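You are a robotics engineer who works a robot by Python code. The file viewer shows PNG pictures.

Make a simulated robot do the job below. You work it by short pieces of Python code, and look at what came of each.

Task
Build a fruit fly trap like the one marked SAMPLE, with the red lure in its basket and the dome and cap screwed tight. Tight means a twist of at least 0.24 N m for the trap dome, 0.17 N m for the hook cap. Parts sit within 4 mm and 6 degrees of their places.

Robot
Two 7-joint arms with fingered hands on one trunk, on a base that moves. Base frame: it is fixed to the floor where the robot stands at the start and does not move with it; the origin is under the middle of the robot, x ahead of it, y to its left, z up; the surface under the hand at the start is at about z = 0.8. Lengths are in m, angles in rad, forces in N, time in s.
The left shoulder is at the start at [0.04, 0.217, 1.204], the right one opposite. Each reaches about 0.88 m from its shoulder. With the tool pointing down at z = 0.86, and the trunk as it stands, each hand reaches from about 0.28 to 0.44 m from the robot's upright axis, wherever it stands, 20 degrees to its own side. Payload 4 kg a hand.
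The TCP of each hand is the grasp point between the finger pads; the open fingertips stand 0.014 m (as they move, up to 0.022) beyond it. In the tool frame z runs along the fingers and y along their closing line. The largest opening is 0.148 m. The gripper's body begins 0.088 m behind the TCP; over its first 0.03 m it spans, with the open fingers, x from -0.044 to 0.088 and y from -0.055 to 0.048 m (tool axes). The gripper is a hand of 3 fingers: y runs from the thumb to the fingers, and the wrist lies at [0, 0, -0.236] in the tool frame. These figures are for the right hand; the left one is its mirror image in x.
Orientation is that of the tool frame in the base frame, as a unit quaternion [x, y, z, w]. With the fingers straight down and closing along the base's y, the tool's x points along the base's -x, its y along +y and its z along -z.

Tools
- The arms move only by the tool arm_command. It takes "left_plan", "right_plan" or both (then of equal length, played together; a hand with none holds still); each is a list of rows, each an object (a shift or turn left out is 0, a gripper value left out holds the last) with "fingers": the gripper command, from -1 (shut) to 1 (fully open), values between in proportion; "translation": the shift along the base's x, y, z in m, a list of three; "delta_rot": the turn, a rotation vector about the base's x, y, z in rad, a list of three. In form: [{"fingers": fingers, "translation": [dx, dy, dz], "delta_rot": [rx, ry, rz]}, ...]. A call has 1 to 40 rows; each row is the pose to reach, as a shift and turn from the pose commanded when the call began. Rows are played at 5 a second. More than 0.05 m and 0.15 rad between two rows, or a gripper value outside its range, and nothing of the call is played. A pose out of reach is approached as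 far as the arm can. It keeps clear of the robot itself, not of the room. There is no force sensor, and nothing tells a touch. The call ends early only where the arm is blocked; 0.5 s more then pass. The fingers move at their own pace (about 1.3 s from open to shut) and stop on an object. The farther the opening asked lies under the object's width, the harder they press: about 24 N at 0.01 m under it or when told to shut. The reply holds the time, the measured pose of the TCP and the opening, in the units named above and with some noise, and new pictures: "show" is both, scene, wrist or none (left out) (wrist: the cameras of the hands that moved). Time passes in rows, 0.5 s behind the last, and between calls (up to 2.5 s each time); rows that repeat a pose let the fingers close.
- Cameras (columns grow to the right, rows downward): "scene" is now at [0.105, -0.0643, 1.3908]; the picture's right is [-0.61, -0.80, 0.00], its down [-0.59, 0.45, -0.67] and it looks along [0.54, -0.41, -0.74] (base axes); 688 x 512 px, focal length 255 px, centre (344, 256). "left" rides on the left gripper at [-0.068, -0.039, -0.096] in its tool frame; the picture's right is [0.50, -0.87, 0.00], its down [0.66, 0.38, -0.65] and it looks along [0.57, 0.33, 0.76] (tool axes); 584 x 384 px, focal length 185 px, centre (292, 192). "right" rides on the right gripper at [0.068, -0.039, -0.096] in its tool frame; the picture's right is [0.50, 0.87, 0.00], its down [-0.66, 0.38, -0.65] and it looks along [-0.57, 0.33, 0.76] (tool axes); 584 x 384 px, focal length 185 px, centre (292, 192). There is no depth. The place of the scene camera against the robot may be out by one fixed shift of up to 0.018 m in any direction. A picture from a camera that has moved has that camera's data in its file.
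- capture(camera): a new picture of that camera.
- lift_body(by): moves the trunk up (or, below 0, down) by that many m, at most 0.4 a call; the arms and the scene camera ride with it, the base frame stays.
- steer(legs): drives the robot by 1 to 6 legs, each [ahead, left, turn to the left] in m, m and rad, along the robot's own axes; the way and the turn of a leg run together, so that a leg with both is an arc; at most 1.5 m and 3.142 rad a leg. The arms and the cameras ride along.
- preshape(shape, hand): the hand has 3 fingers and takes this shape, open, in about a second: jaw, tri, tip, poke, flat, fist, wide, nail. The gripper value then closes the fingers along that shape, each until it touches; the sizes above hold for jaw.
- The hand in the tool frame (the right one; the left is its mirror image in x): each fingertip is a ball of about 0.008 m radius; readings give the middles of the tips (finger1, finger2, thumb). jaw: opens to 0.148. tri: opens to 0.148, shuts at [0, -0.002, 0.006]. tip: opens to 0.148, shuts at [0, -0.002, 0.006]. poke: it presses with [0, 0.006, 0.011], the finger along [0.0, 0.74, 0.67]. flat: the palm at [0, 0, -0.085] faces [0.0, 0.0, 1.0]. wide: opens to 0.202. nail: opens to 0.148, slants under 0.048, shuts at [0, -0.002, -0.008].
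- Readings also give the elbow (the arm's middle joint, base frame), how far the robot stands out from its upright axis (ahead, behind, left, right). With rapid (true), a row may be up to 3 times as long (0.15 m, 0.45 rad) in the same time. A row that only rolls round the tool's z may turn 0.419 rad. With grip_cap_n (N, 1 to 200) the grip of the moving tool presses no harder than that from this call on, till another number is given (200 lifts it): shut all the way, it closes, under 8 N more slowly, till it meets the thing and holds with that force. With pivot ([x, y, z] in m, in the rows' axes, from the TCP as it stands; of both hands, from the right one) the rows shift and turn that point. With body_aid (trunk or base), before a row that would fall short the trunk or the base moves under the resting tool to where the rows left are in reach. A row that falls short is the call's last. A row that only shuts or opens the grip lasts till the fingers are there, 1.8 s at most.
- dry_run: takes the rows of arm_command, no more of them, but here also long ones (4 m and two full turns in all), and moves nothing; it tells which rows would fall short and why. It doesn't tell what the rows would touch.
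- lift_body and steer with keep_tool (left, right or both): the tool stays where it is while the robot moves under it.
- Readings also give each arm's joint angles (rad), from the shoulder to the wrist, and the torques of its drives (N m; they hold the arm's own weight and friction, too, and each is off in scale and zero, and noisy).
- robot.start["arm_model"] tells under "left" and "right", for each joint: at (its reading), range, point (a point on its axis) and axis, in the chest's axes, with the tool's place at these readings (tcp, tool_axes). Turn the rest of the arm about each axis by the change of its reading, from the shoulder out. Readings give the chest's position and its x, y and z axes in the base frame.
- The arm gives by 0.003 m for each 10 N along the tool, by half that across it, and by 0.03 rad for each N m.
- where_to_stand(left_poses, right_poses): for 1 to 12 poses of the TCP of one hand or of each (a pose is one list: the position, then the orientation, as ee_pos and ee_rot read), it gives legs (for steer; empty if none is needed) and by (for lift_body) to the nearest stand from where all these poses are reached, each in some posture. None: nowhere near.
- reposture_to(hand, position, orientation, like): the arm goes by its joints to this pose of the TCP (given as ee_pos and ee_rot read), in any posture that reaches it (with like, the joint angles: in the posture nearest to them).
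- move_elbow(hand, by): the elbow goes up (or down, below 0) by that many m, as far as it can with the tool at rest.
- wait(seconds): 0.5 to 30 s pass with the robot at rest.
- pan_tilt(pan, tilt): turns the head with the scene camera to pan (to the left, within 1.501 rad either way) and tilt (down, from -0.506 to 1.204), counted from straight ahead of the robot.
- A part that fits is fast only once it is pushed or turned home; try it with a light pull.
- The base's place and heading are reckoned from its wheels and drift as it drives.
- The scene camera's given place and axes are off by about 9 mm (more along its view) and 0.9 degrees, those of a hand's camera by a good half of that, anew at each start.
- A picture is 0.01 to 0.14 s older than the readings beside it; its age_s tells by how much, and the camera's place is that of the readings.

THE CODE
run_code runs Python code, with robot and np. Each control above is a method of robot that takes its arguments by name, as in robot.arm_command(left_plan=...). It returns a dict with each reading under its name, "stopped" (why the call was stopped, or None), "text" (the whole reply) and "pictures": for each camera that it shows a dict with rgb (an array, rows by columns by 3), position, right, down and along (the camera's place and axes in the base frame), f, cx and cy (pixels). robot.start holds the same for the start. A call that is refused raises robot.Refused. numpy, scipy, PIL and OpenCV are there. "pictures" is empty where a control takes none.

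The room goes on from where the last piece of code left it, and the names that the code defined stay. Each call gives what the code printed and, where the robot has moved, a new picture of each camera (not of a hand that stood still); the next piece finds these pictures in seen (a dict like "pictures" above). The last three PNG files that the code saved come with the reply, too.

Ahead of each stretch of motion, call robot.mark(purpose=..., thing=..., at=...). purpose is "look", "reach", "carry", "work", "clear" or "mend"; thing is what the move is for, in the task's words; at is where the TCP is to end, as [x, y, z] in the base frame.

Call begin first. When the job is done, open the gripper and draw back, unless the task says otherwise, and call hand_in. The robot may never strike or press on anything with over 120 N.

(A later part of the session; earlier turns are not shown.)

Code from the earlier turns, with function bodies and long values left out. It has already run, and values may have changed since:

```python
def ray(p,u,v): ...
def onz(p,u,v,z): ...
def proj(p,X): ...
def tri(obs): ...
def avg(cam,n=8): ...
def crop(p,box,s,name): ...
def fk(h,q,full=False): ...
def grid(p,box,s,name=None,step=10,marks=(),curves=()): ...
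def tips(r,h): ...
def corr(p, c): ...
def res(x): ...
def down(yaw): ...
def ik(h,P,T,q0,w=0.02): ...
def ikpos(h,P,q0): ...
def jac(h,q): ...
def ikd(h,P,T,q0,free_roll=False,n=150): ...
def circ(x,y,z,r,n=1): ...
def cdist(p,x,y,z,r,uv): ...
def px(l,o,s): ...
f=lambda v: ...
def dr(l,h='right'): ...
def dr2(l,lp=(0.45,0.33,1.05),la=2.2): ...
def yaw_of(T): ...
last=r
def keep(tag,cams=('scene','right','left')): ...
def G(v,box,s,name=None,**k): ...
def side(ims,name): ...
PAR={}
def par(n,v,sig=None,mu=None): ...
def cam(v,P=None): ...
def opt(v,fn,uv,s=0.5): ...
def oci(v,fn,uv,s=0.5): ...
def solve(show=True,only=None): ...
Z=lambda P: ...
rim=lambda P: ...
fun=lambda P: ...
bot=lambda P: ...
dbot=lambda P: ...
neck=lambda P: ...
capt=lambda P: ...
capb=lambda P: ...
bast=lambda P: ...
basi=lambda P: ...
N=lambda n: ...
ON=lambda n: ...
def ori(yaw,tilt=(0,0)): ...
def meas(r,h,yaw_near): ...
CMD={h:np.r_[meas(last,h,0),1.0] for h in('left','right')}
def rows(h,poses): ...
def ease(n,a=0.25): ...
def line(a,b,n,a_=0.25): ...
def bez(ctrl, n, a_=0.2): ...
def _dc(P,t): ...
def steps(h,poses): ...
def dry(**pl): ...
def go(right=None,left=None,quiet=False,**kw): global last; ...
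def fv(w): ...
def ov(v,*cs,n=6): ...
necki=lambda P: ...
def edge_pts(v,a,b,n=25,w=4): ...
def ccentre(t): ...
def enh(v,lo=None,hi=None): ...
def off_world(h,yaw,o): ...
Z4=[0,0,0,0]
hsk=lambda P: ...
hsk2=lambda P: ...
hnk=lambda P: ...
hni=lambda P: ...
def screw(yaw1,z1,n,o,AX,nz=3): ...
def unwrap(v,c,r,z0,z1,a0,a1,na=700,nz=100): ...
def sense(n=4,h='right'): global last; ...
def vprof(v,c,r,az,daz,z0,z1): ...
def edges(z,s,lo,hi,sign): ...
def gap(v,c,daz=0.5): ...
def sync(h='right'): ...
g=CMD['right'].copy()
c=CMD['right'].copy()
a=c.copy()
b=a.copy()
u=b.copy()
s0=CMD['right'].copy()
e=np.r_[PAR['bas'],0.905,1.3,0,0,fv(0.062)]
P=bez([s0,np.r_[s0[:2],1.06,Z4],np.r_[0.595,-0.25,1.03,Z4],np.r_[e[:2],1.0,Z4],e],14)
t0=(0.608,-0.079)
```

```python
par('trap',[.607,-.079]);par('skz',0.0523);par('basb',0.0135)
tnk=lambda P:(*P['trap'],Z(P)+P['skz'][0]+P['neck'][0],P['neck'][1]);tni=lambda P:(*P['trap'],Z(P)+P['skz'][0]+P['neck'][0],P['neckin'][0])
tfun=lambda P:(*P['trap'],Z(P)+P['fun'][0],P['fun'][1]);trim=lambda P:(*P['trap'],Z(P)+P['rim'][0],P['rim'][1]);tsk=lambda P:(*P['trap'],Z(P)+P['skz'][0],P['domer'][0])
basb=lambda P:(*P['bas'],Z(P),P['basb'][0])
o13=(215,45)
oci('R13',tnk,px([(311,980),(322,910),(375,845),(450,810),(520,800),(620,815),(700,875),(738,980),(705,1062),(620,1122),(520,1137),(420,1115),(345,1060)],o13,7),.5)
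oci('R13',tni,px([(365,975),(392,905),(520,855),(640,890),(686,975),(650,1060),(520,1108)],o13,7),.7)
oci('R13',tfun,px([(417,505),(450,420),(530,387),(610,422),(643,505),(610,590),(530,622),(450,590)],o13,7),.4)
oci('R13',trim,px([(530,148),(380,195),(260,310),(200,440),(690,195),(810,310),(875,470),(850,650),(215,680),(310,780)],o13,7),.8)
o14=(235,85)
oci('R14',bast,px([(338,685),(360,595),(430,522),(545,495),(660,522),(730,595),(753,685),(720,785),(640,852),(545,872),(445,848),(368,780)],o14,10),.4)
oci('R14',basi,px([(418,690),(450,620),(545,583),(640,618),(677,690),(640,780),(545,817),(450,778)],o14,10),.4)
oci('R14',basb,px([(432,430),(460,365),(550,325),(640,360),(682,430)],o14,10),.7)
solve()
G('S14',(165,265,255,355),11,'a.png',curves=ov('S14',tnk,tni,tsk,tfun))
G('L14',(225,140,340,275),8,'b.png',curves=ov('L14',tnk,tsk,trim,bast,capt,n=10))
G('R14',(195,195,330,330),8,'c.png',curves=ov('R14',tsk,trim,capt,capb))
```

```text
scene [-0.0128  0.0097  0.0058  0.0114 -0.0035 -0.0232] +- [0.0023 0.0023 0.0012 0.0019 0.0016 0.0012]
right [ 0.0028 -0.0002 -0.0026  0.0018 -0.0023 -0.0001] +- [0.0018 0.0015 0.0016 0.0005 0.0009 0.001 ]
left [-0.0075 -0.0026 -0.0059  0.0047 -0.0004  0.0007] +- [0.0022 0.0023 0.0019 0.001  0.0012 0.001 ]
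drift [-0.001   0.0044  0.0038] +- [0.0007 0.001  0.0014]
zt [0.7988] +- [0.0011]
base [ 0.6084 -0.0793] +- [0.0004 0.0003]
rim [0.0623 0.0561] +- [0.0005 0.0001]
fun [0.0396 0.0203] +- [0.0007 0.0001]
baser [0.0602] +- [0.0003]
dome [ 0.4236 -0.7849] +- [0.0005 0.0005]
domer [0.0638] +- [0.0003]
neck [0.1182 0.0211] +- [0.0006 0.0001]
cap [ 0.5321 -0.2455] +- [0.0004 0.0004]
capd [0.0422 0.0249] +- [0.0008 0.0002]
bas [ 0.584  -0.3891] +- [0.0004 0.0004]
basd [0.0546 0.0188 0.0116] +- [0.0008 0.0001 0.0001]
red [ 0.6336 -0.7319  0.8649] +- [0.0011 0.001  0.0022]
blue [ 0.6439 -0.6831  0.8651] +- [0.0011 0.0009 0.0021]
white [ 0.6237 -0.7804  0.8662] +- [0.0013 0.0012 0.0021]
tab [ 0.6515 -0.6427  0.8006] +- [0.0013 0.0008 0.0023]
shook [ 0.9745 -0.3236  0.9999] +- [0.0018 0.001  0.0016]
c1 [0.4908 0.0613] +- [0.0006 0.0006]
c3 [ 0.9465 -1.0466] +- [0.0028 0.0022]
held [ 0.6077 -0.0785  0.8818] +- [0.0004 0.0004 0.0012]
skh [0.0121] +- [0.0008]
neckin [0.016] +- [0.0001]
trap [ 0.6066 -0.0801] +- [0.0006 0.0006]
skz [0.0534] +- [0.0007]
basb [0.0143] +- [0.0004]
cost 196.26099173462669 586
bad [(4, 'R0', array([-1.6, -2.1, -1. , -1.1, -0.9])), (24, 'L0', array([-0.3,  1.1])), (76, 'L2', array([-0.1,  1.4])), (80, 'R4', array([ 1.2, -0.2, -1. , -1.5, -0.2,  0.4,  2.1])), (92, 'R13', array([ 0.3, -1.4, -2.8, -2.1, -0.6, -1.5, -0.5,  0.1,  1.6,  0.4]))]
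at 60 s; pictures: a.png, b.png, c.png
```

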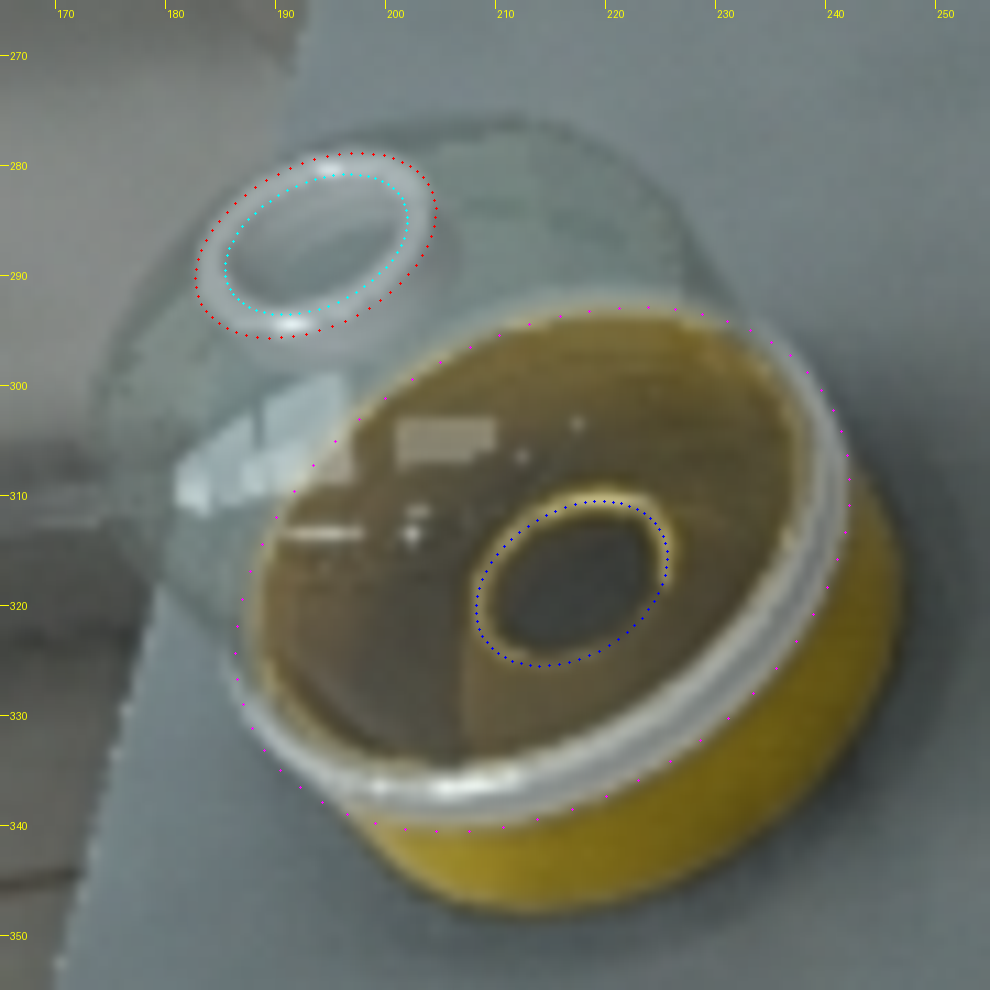

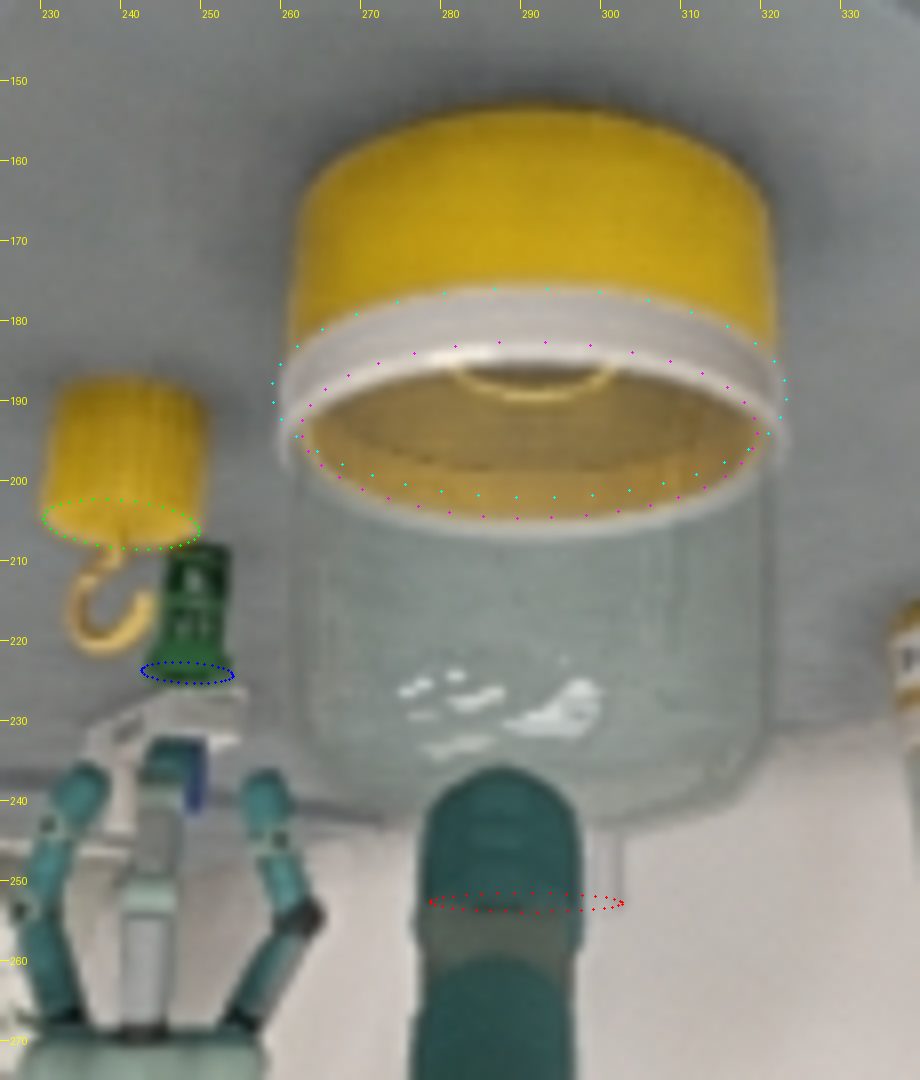

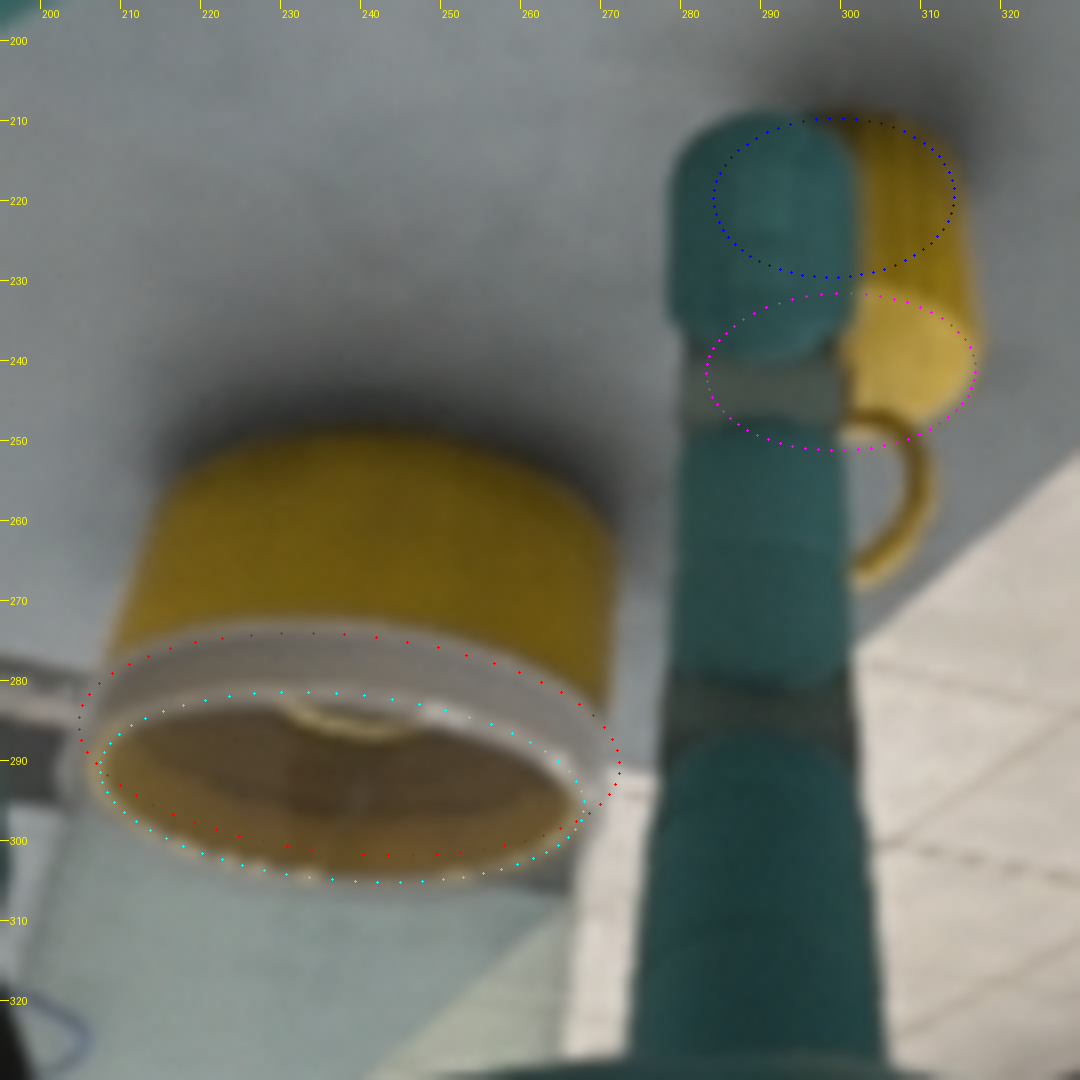

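```python
sync()
e=np.r_[PAR['bas'],0.8565,1.5,0,0,fv(0.052)]
P=line(CMD['right'],e,6)
for i,p in enumerate(P):p[:2]=CMD['right'][:2]+(e[:2]-CMD['right'][:2])*min(1,(i+1)/2)
r=go(right=P+[e])
```

```text
right t 61.6 pose [ 0.5824 -0.3898  0.8556  1.4973 -0.004   0.0072] err [-0.0016 -0.0007 -0.0009 -0.0027 -0.004   0.0072] w 0.0525 
 q [1.33, 1.035, -1.637, 2.037, -2.306, 1.66, 0.871] 
 tq [9.94, 3.69, 5.31, 2.97, -0.24, -0.18, -0.2] 
 tips [[0.0285, 0.0167, 0.006], [-0.0286, 0.017, 0.0058], [-0.0002, -0.0341, 0.0057]] elbow [0.4779, -0.6425, 1.1502]
at 62 s; pictures: scene, right
```

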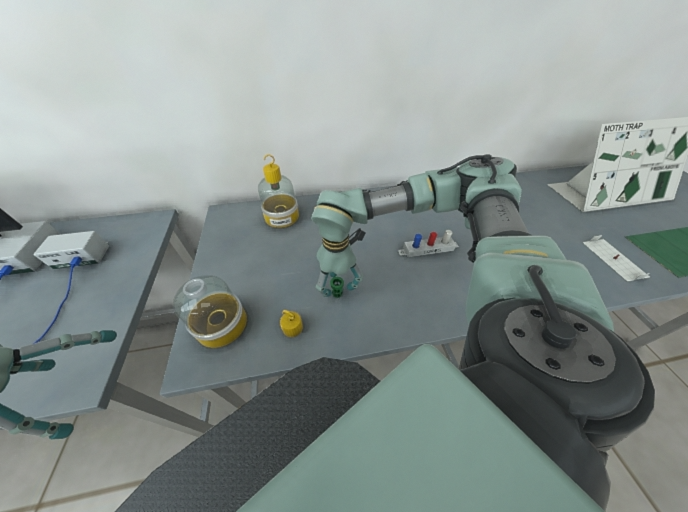

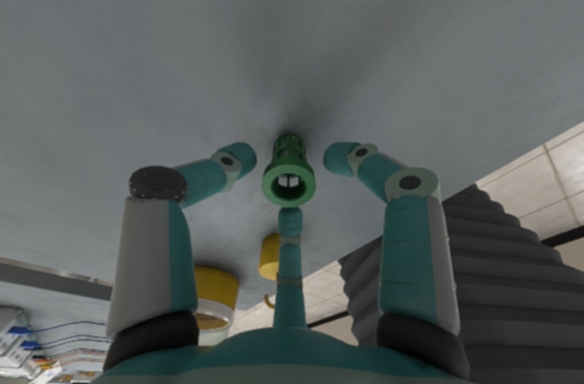

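```python
keep(15)
fl=lambda dz,r:(*PAR['bas'],Z(PAR)+PAR['basd'][0]-dz,r)
G('R15',(215,115,365,245),8,'a.png',curves=ov('R15',bast,fl(0.005,0.0188),fl(0.01,0.0188),basb),marks=proj(cam('R15'),tips(last,'right')))
G('L15',(220,195,275,255),14,'b.png',marks=proj(cam('L15'),tips(last,'right')))
```

```text
at 62 s; pictures: a.png, b.png
```

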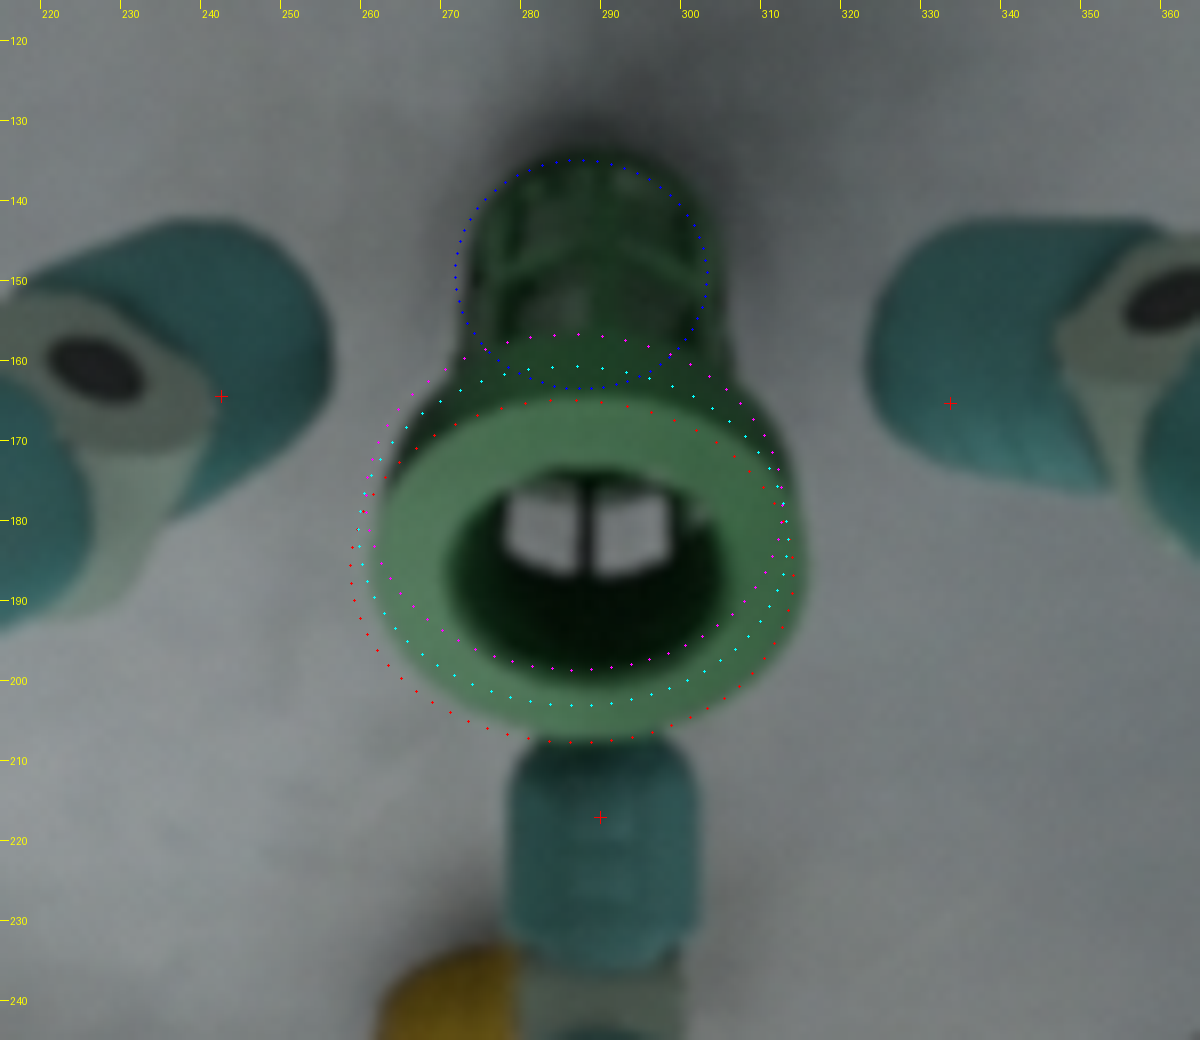

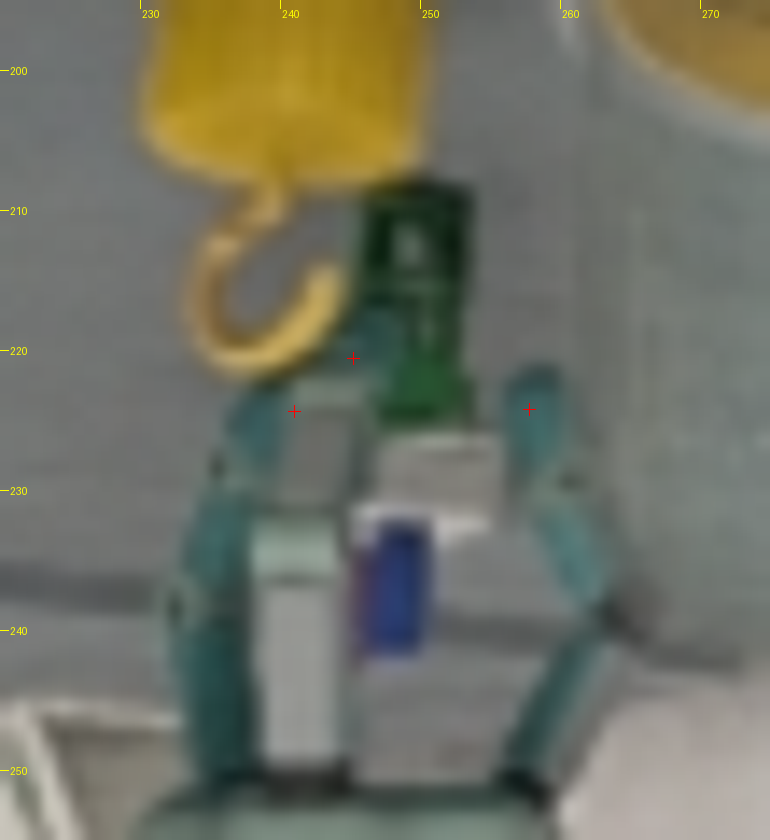

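```python
g=CMD['right'].copy();g[:3]+=[0.001,0.0004,0.0008];g[6]=fv(0.022)
r=go(right=[g,g],grip_cap_n=10)
keep(16)
print(ccentre(last['right_fingertips']),ccentre(tips(last,'right')))
G('R16',(215,115,365,245),8,'a.png',curves=ov('R16',bast,basb),marks=proj(cam('R16'),tips(last,'right')))
```

```text
right t 62.6 pose [ 0.5842 -0.3883  0.8563  1.4973 -0.004   0.0072] err [-0.0008  0.0004 -0.001  -0.0027 -0.004   0.0072] w 0.0367 
 q [1.332, 1.031, -1.637, 2.033, -2.304, 1.662, 0.871] 
 tq [10.09, 3.89, 5.91, 2.49, -0.16, -0.24, -0.13] 
 tips [[0.0202, 0.0118, 0.0047], [-0.0208, 0.0121, 0.0045], [0.0002, -0.0234, 0.005]] elbow [0.4789, -0.6411, 1.1514]
(array([-0.0004,  0.0002]), np.float64(0.023621964183535155)) (array([ 0.584 , -0.3879]), np.float64(0.0236209272881581))
at 63 s; pictures: scene, right, a.png
```

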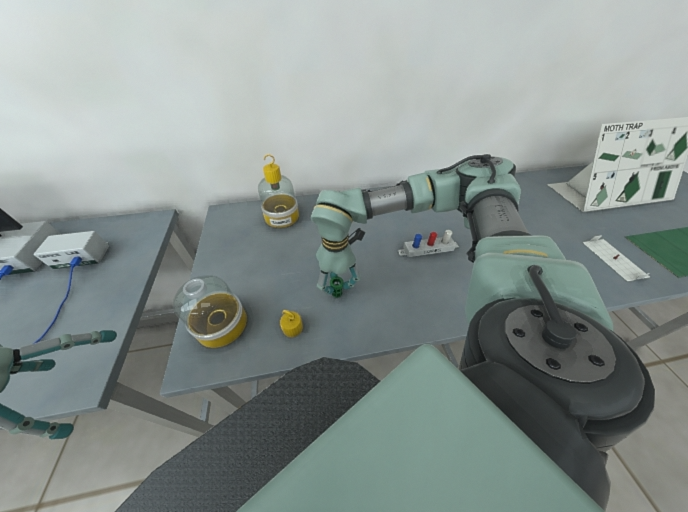

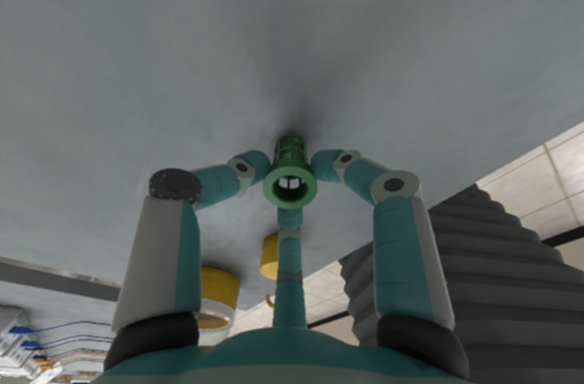

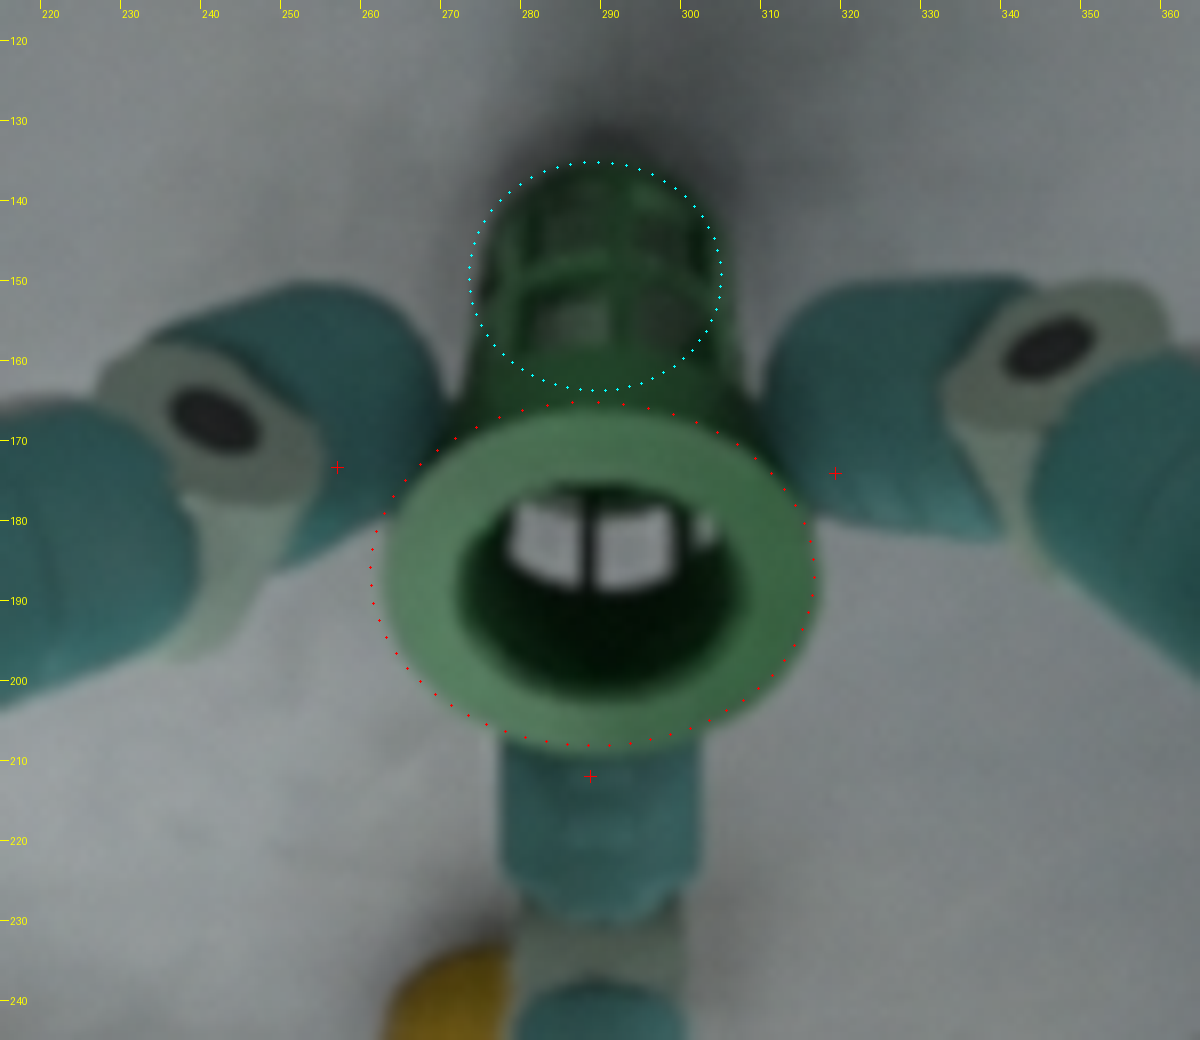

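```python
T=PAR['trap'].copy()
s0=CMD['right'].copy();e=np.r_[T,1.040,2.2,0,0,s0[6]]
P=bez([s0,np.r_[s0[:2],1.03,Z4],np.r_[0.595,-0.25,1.08,Z4],np.r_[e[:2],1.09,Z4],e],16)
print(np.array(P)[:,:3],steps('right',P))
robot.mark(purpose="carry",thing="basket",at=[*map(float,T),0.983])
r=go(right=P+[e])
keep(17)
hc=ccentre(tips(last,'right'))[0];zb=last['right_ee_pos'][2]-0.0575
hb=[(*hc,zb,0.0138),(*hc,zb+0.0546,0.0186)]
G('R17',(235,85,345,225),8,'a.png',curves=ov('R17',tnk,tni,*hb))
G('S17',(150,235,230,315),12,'b.png',curves=ov('S17',tnk,tni,*hb,n=12))
G('L17',(255,225,335,315),10,'c.png',curves=ov('L17',tnk,tni,*hb,n=12))
```

```text
[[ 0.585  -0.3884  0.8699]
 [ 0.5851 -0.3864  0.892 ]
 [ 0.5856 -0.38    0.9222]
 [ 0.5864 -0.3689  0.951 ]
 [ 0.5875 -0.3529  0.9774]
 [ 0.589  -0.3325  1.0006]
 [ 0.5907 -0.3087  1.0201]
 [ 0.5925 -0.2823  1.0361]
 [ 0.5945 -0.2541  1.0487]
 [ 0.5966 -0.2248  1.0582]
 [ 0.5987 -0.1947  1.0648]
 [ 0.6008 -0.164   1.0684]
 [ 0.603  -0.1332  1.0685]
 [ 0.6051 -0.1029  1.063 ]
 [ 0.6063 -0.0843  1.0516]
 [ 0.6066 -0.0801  1.04  ]] (np.float64(0.03090770921389487), 0.049122807017544165)
right t 66.9 pose [ 0.6054 -0.0799  1.0385  2.1991 -0.0044  0.0045] err [-0.0012  0.0002 -0.0015 -0.0009 -0.0044  0.0045] w 0.0355 
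 q [1.744, 0.204, -1.6, 1.459, -2.039, 1.948, 0.26] 
 tq [15.14, 2.05, 6.13, 1.63, -0.21, -0.33, -0.19] 
 tips [[0.0207, 0.0114, 0.0051], [-0.0208, 0.0121, 0.0045], [0.0002, -0.0234, 0.005]] elbow [0.5583, -0.358, 1.2672]
at 67 s; pictures: scene, right, a.png, b.png, c.png
```

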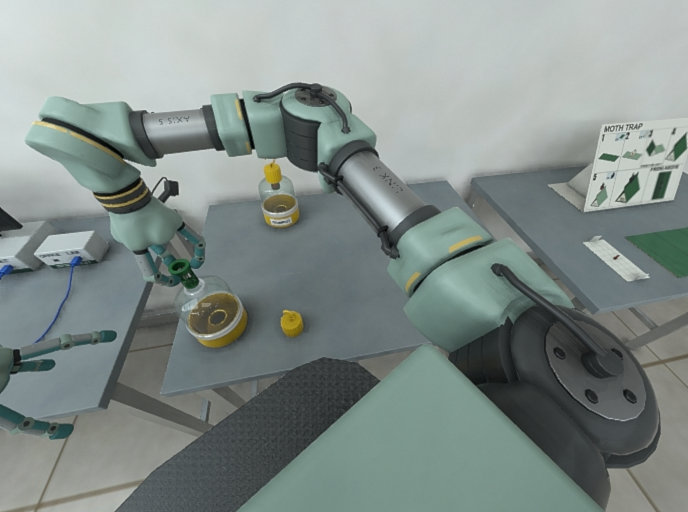

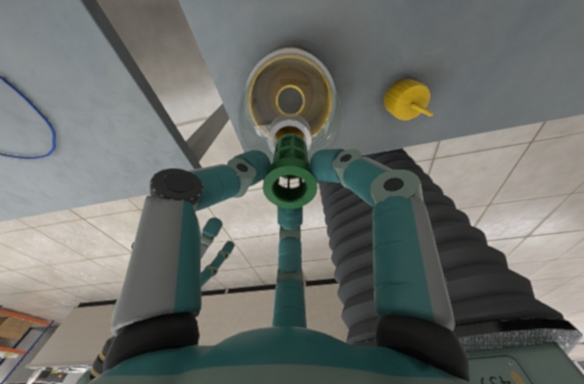

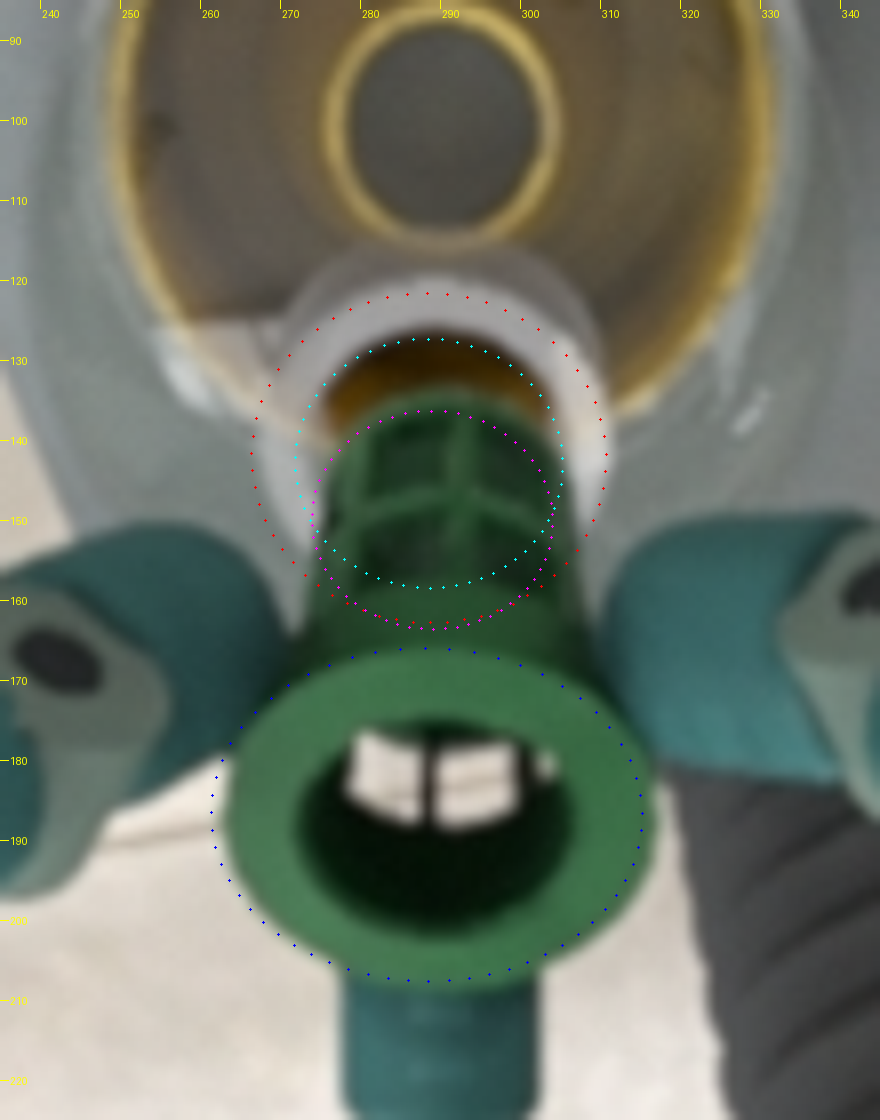

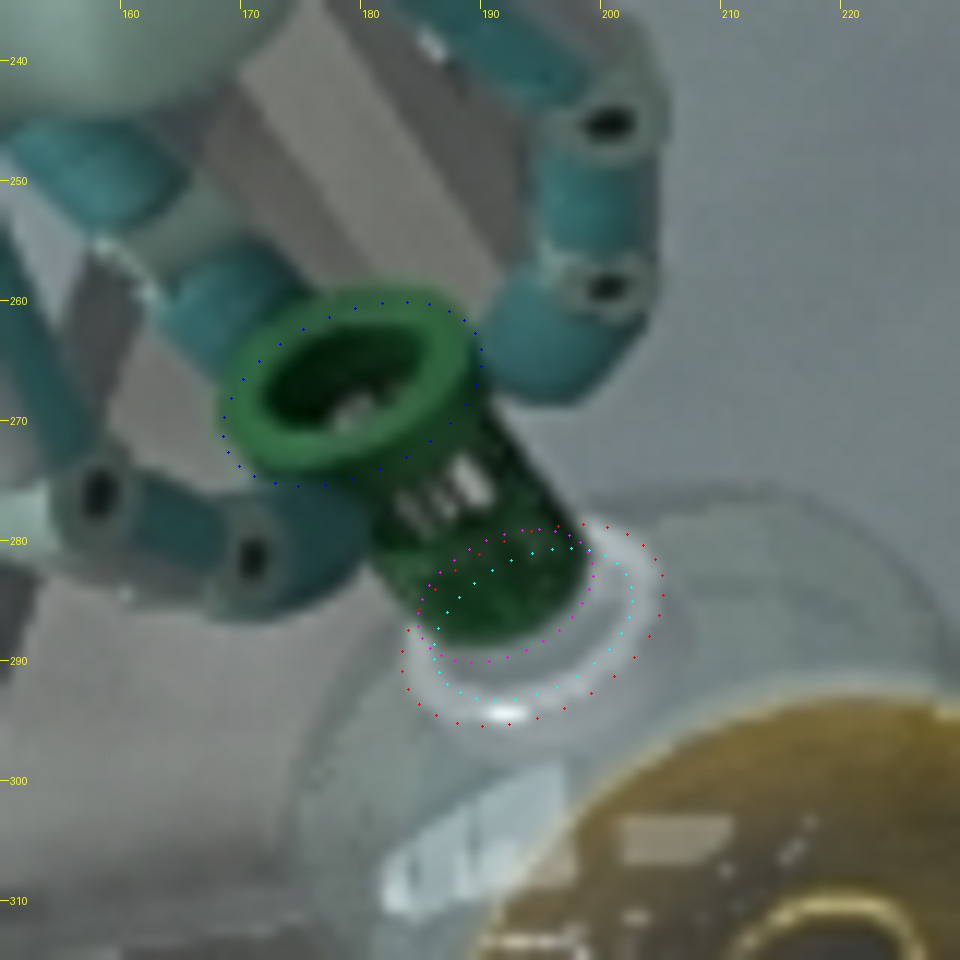

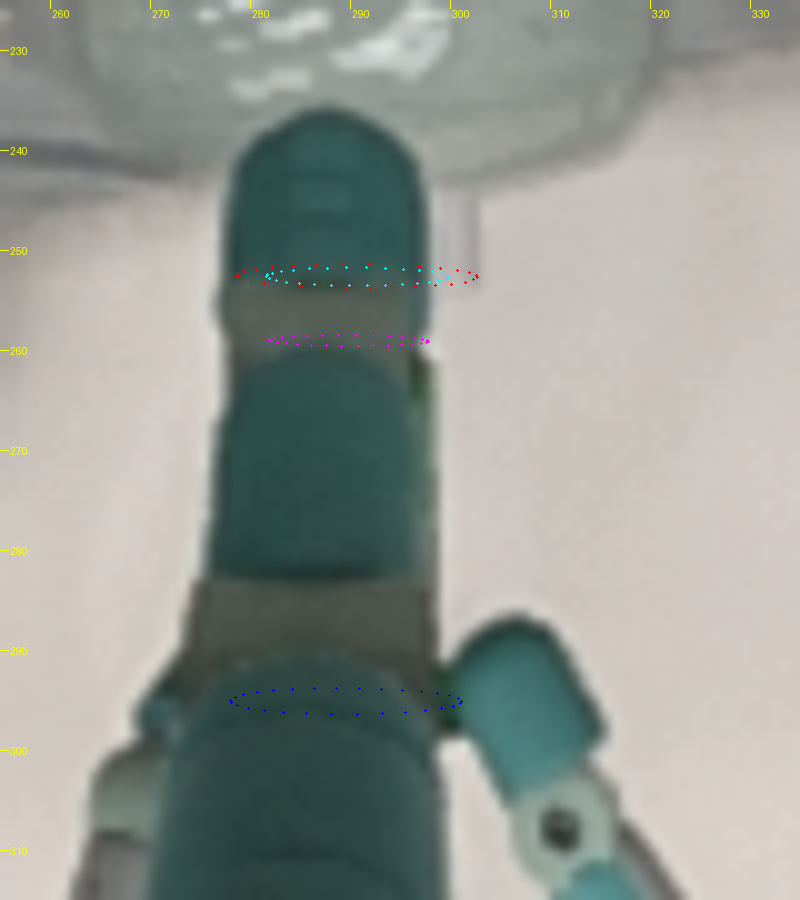

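```python
c=CMD['right'].copy();e=c.copy();e[:2]+=[0.0,0.0012];e[2]=1.018
P=line(c,e,6)
for p in P:p[:2]=e[:2]
r=go(right=P)
keep(18)
hc=ccentre(tips(last,'right'))[0];zb=last['right_ee_pos'][2]-0.0575
hb=[(*hc,zb,0.0138),(*hc,zb+0.0546,0.0186)]
side([G('R18',(245,105,335,225),7,curves=ov('R18',tnk,tni,*hb)),G('S18',(160,245,220,315),12,curves=ov('S18',tnk,tni,*hb,n=12))],'a.png')
```

```text
right t 68.6 pose [ 0.6071 -0.0792  1.0161  2.1991 -0.0044  0.0045] err [ 0.0005 -0.0003 -0.0019 -0.0009 -0.0044  0.0045] w 0.0355 
 q [1.703, 0.202, -1.613, 1.464, -2.058, 1.913, 0.283] 
 tq [15.64, 0.96, 6.15, 1.82, -0.04, -0.24, -0.17] 
 tips [[0.0207, 0.0114, 0.0051], [-0.0205, 0.0108, 0.0051], [0.0002, -0.0234, 0.005]] elbow [0.559, -0.356, 1.2515]
at 69 s; pictures: scene, right, a.png
```

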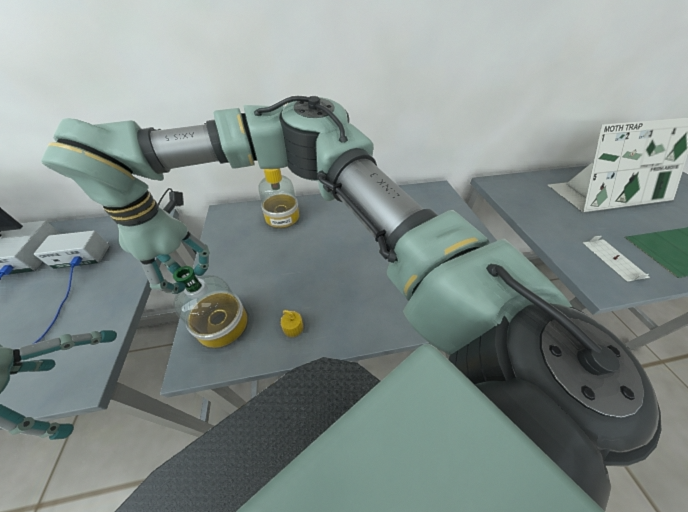

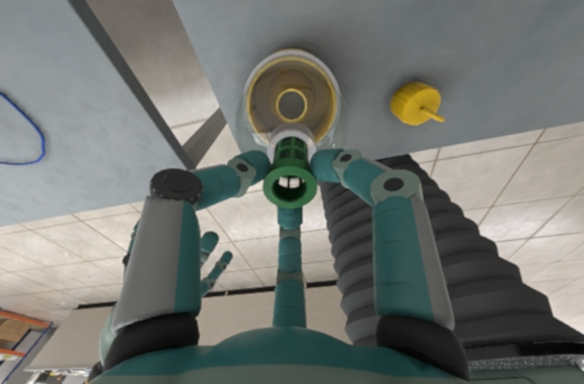

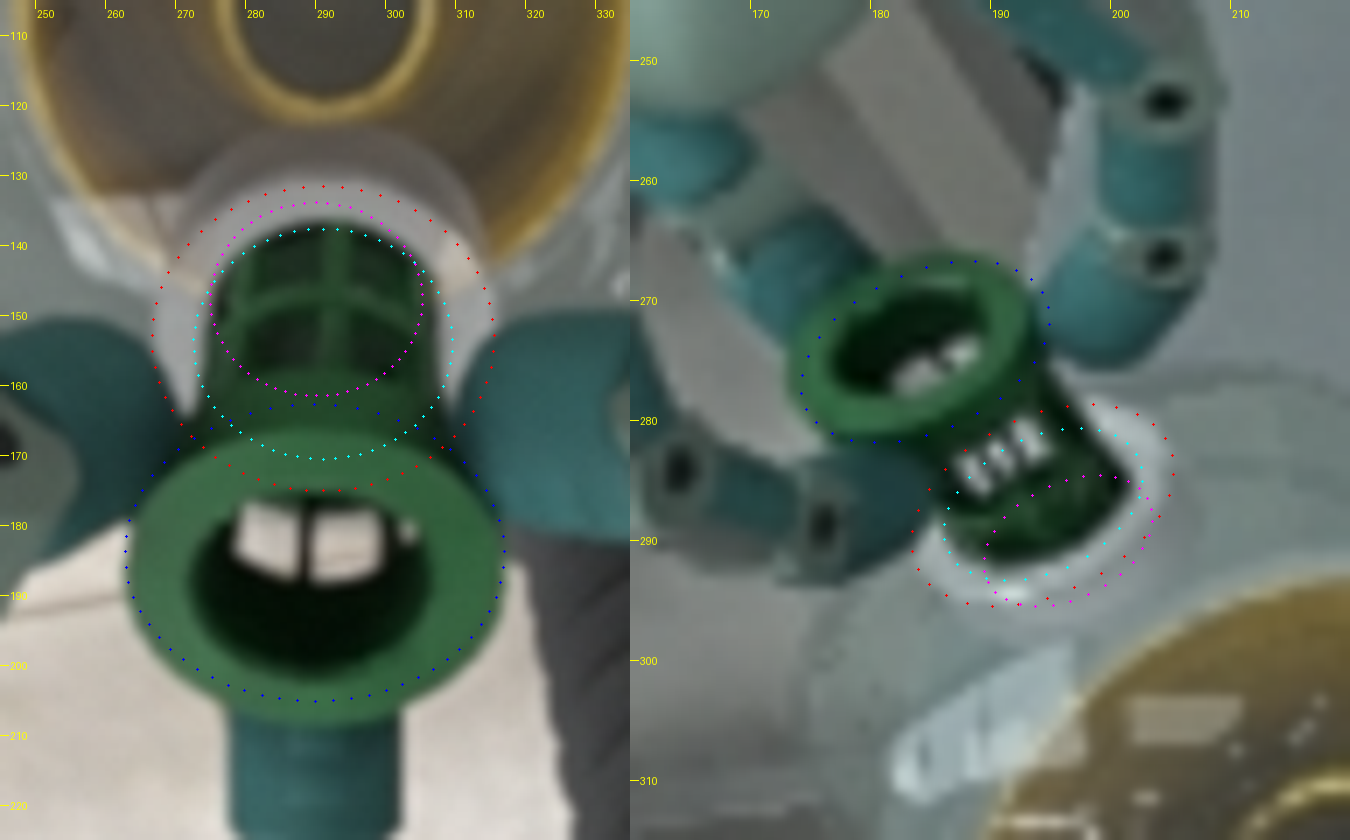

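```python
c=CMD['right'].copy();e=c.copy();e[2]=0.9855;e[0]-=0.0005
P=line(c,e,7)
r=go(right=P)
robot.mark(purpose="clear",thing="basket",at=[*map(float,T),1.03])
g=e.copy();g[6]=fv(0.056);u=g.copy();u[2]=1.02
r=go(right=[g,g]+line(g,u,3))
keep(19)
hb=[(*T,0.976,0.0186),(*T,0.976,0.0116)]
side([G('R19',(245,105,335,225),7,curves=ov('R19',tnk,*hb)),G('S19',(165,260,225,330),12,curves=ov('S19',tnk,*hb,n=12))],'a.png')
G('L19',(255,205,335,295),10,'b.png',curves=ov('L19',tnk,*hb,n=12))
```

```text
right t 70.3 pose [ 0.6063 -0.0801  0.9855  2.1991 -0.0044  0.0045] err [ 0.0002 -0.0012  0.     -0.0009 -0.0044  0.0045] w 0.0355 
 q [1.648, 0.206, -1.628, 1.48, -2.087, 1.868, 0.318] 
 tq [15.23, -0.1, 5.67, 1.71, -0.1, -0.54, -0.26] 
 tips [[0.0207, 0.0114, 0.0051], [-0.0205, 0.0108, 0.0051], [0.0002, -0.0234, 0.005]] elbow [0.5643, -0.3584, 1.2321]
right t 72.6 pose [ 0.6067 -0.0792  1.0183  2.2009 -0.0044  0.0045] err [ 0.0006 -0.0003 -0.0017  0.0009 -0.0044  0.0045] w 0.0551 
 q [1.71, 0.204, -1.616, 1.468, -2.049, 1.909, 0.286] 
 tq [16.13, 1.01, 5.69, 1.34, -0.1, -0.11, -0.29] 
 tips [[0.0312, 0.0182, 0.006], [-0.031, 0.0179, 0.0056], [0.0002, -0.0361, 0.006]] elbow [0.5621, -0.3585, 1.2541]
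at 73 s; pictures: scene, right, a.png, b.png
```

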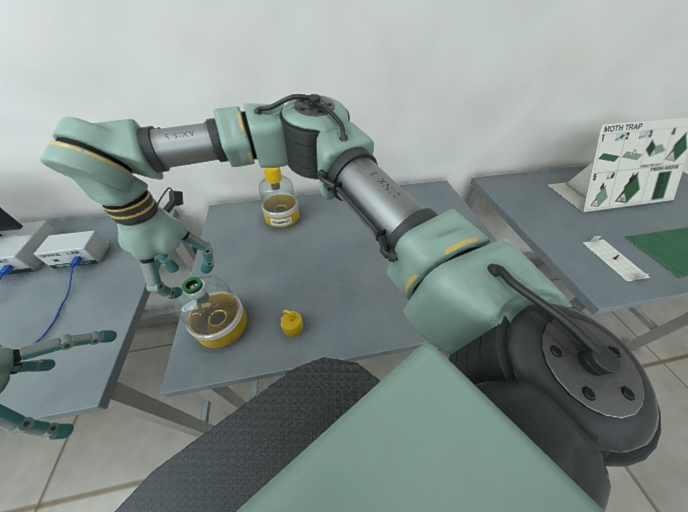

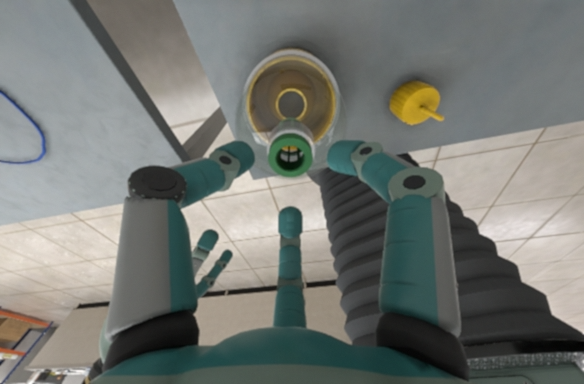

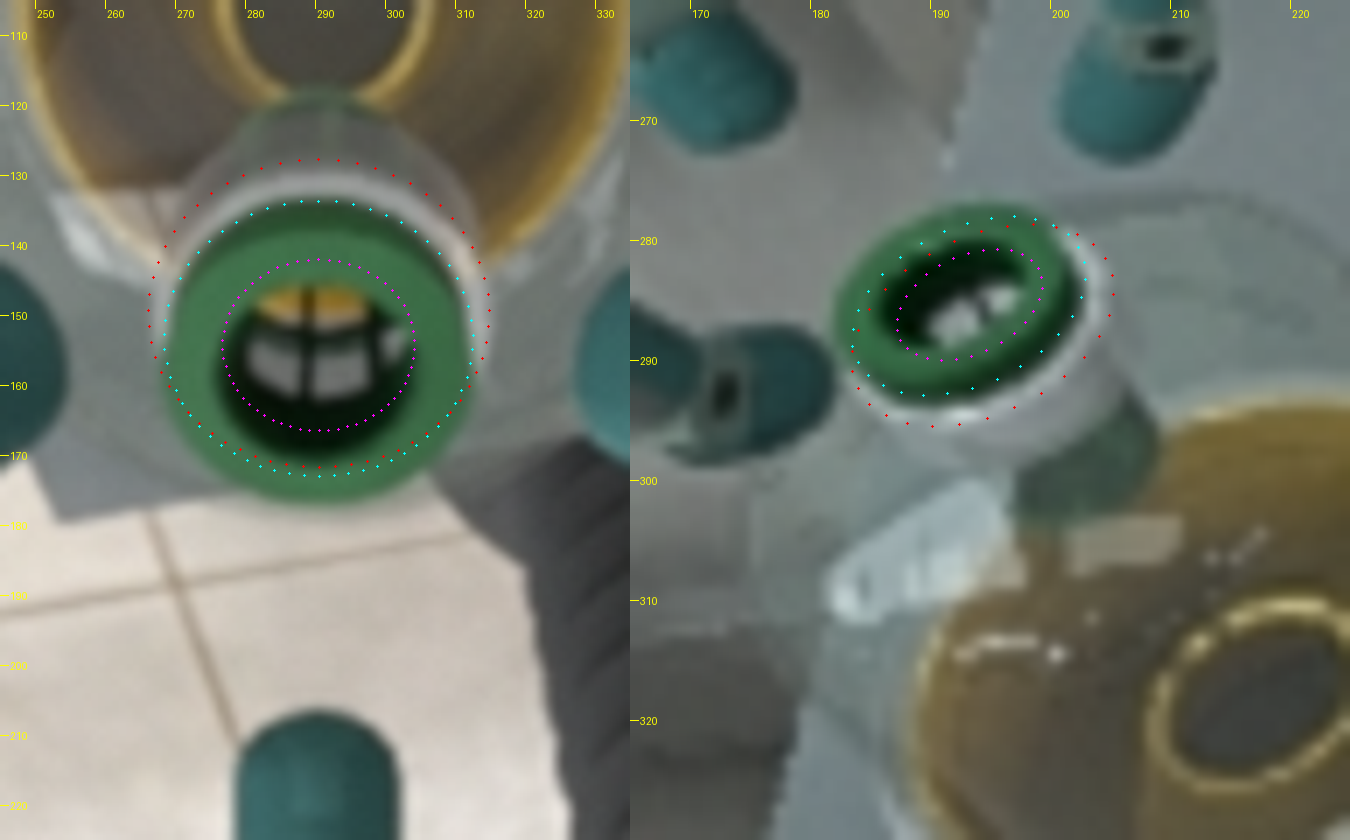

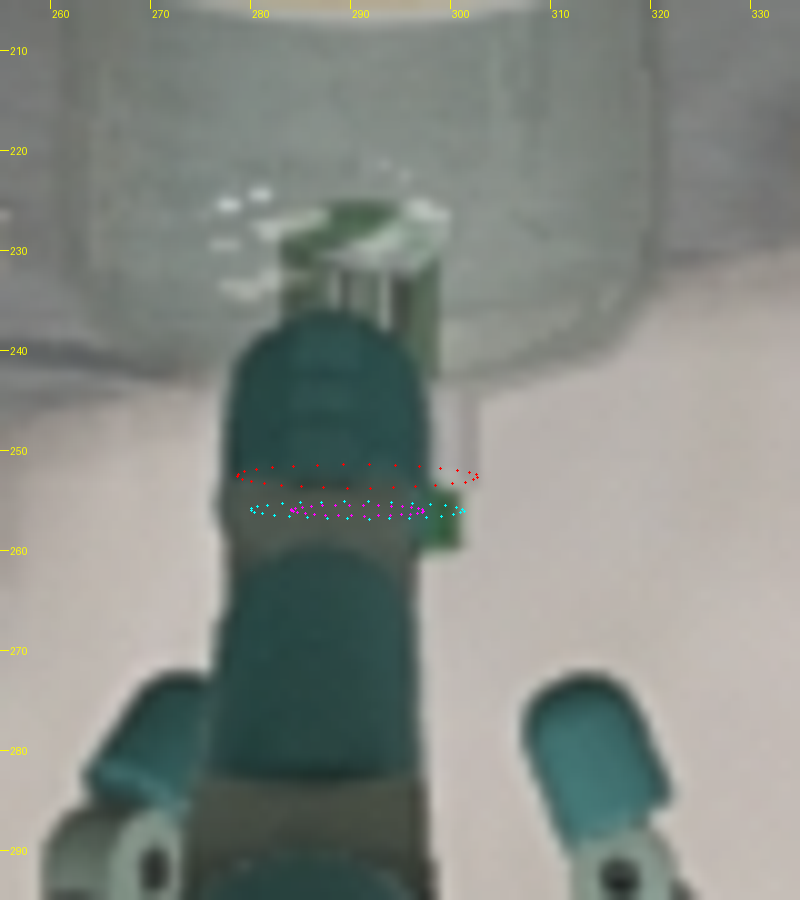

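```python
s0=CMD['right'].copy();RD=PAR['red'].copy();e=np.r_[RD[:2],0.902,2.414,0,0,fv(0.036)]
P=bez([s0,np.r_[0.61,-0.2,1.04,Z4],np.r_[0.625,-0.62,1.0,Z4],np.r_[e[:2],0.97,Z4],e],20)
dry(right=P)
robot.mark(purpose="reach",thing="red lure",at=[*map(float,RD[:2]),0.86])
r=go(right=P+[e])
keep(20)
G('R20',(205,90,375,215),7,'a.png',curves=ov('R20',(*PAR['red'],0.009),(*PAR['blue'],0.009),(*PAR['white'],0.009),n=15))
```

```text
{'right': array([0.039, 0.012])}
every row is in reach
right fingertips at the last pose, as now bent (base frame): [[0.645, -0.767, 0.895], [0.598, -0.725, 0.895], [0.657, -0.706, 0.895]]
right t 77.8 pose [ 0.633  -0.7333  0.9006  2.4222 -0.003   0.0033] err [-0.0006 -0.0014 -0.0014  0.0082 -0.003   0.0033] w 0.0357 
 q [1.649, 1.482, -1.883, 1.368, -1.997, 1.606, -1.175] 
 tq [6.98, -0.04, 5.84, 1.81, -0.23, -0.09, -0.12] 
 tips [[0.0224, 0.0128, 0.006], [-0.0236, 0.0132, 0.0065], [0.0007, -0.026, 0.0065]] elbow [0.3565, -0.7429, 1.1991]
at 78 s; pictures: scene, right, a.png
```

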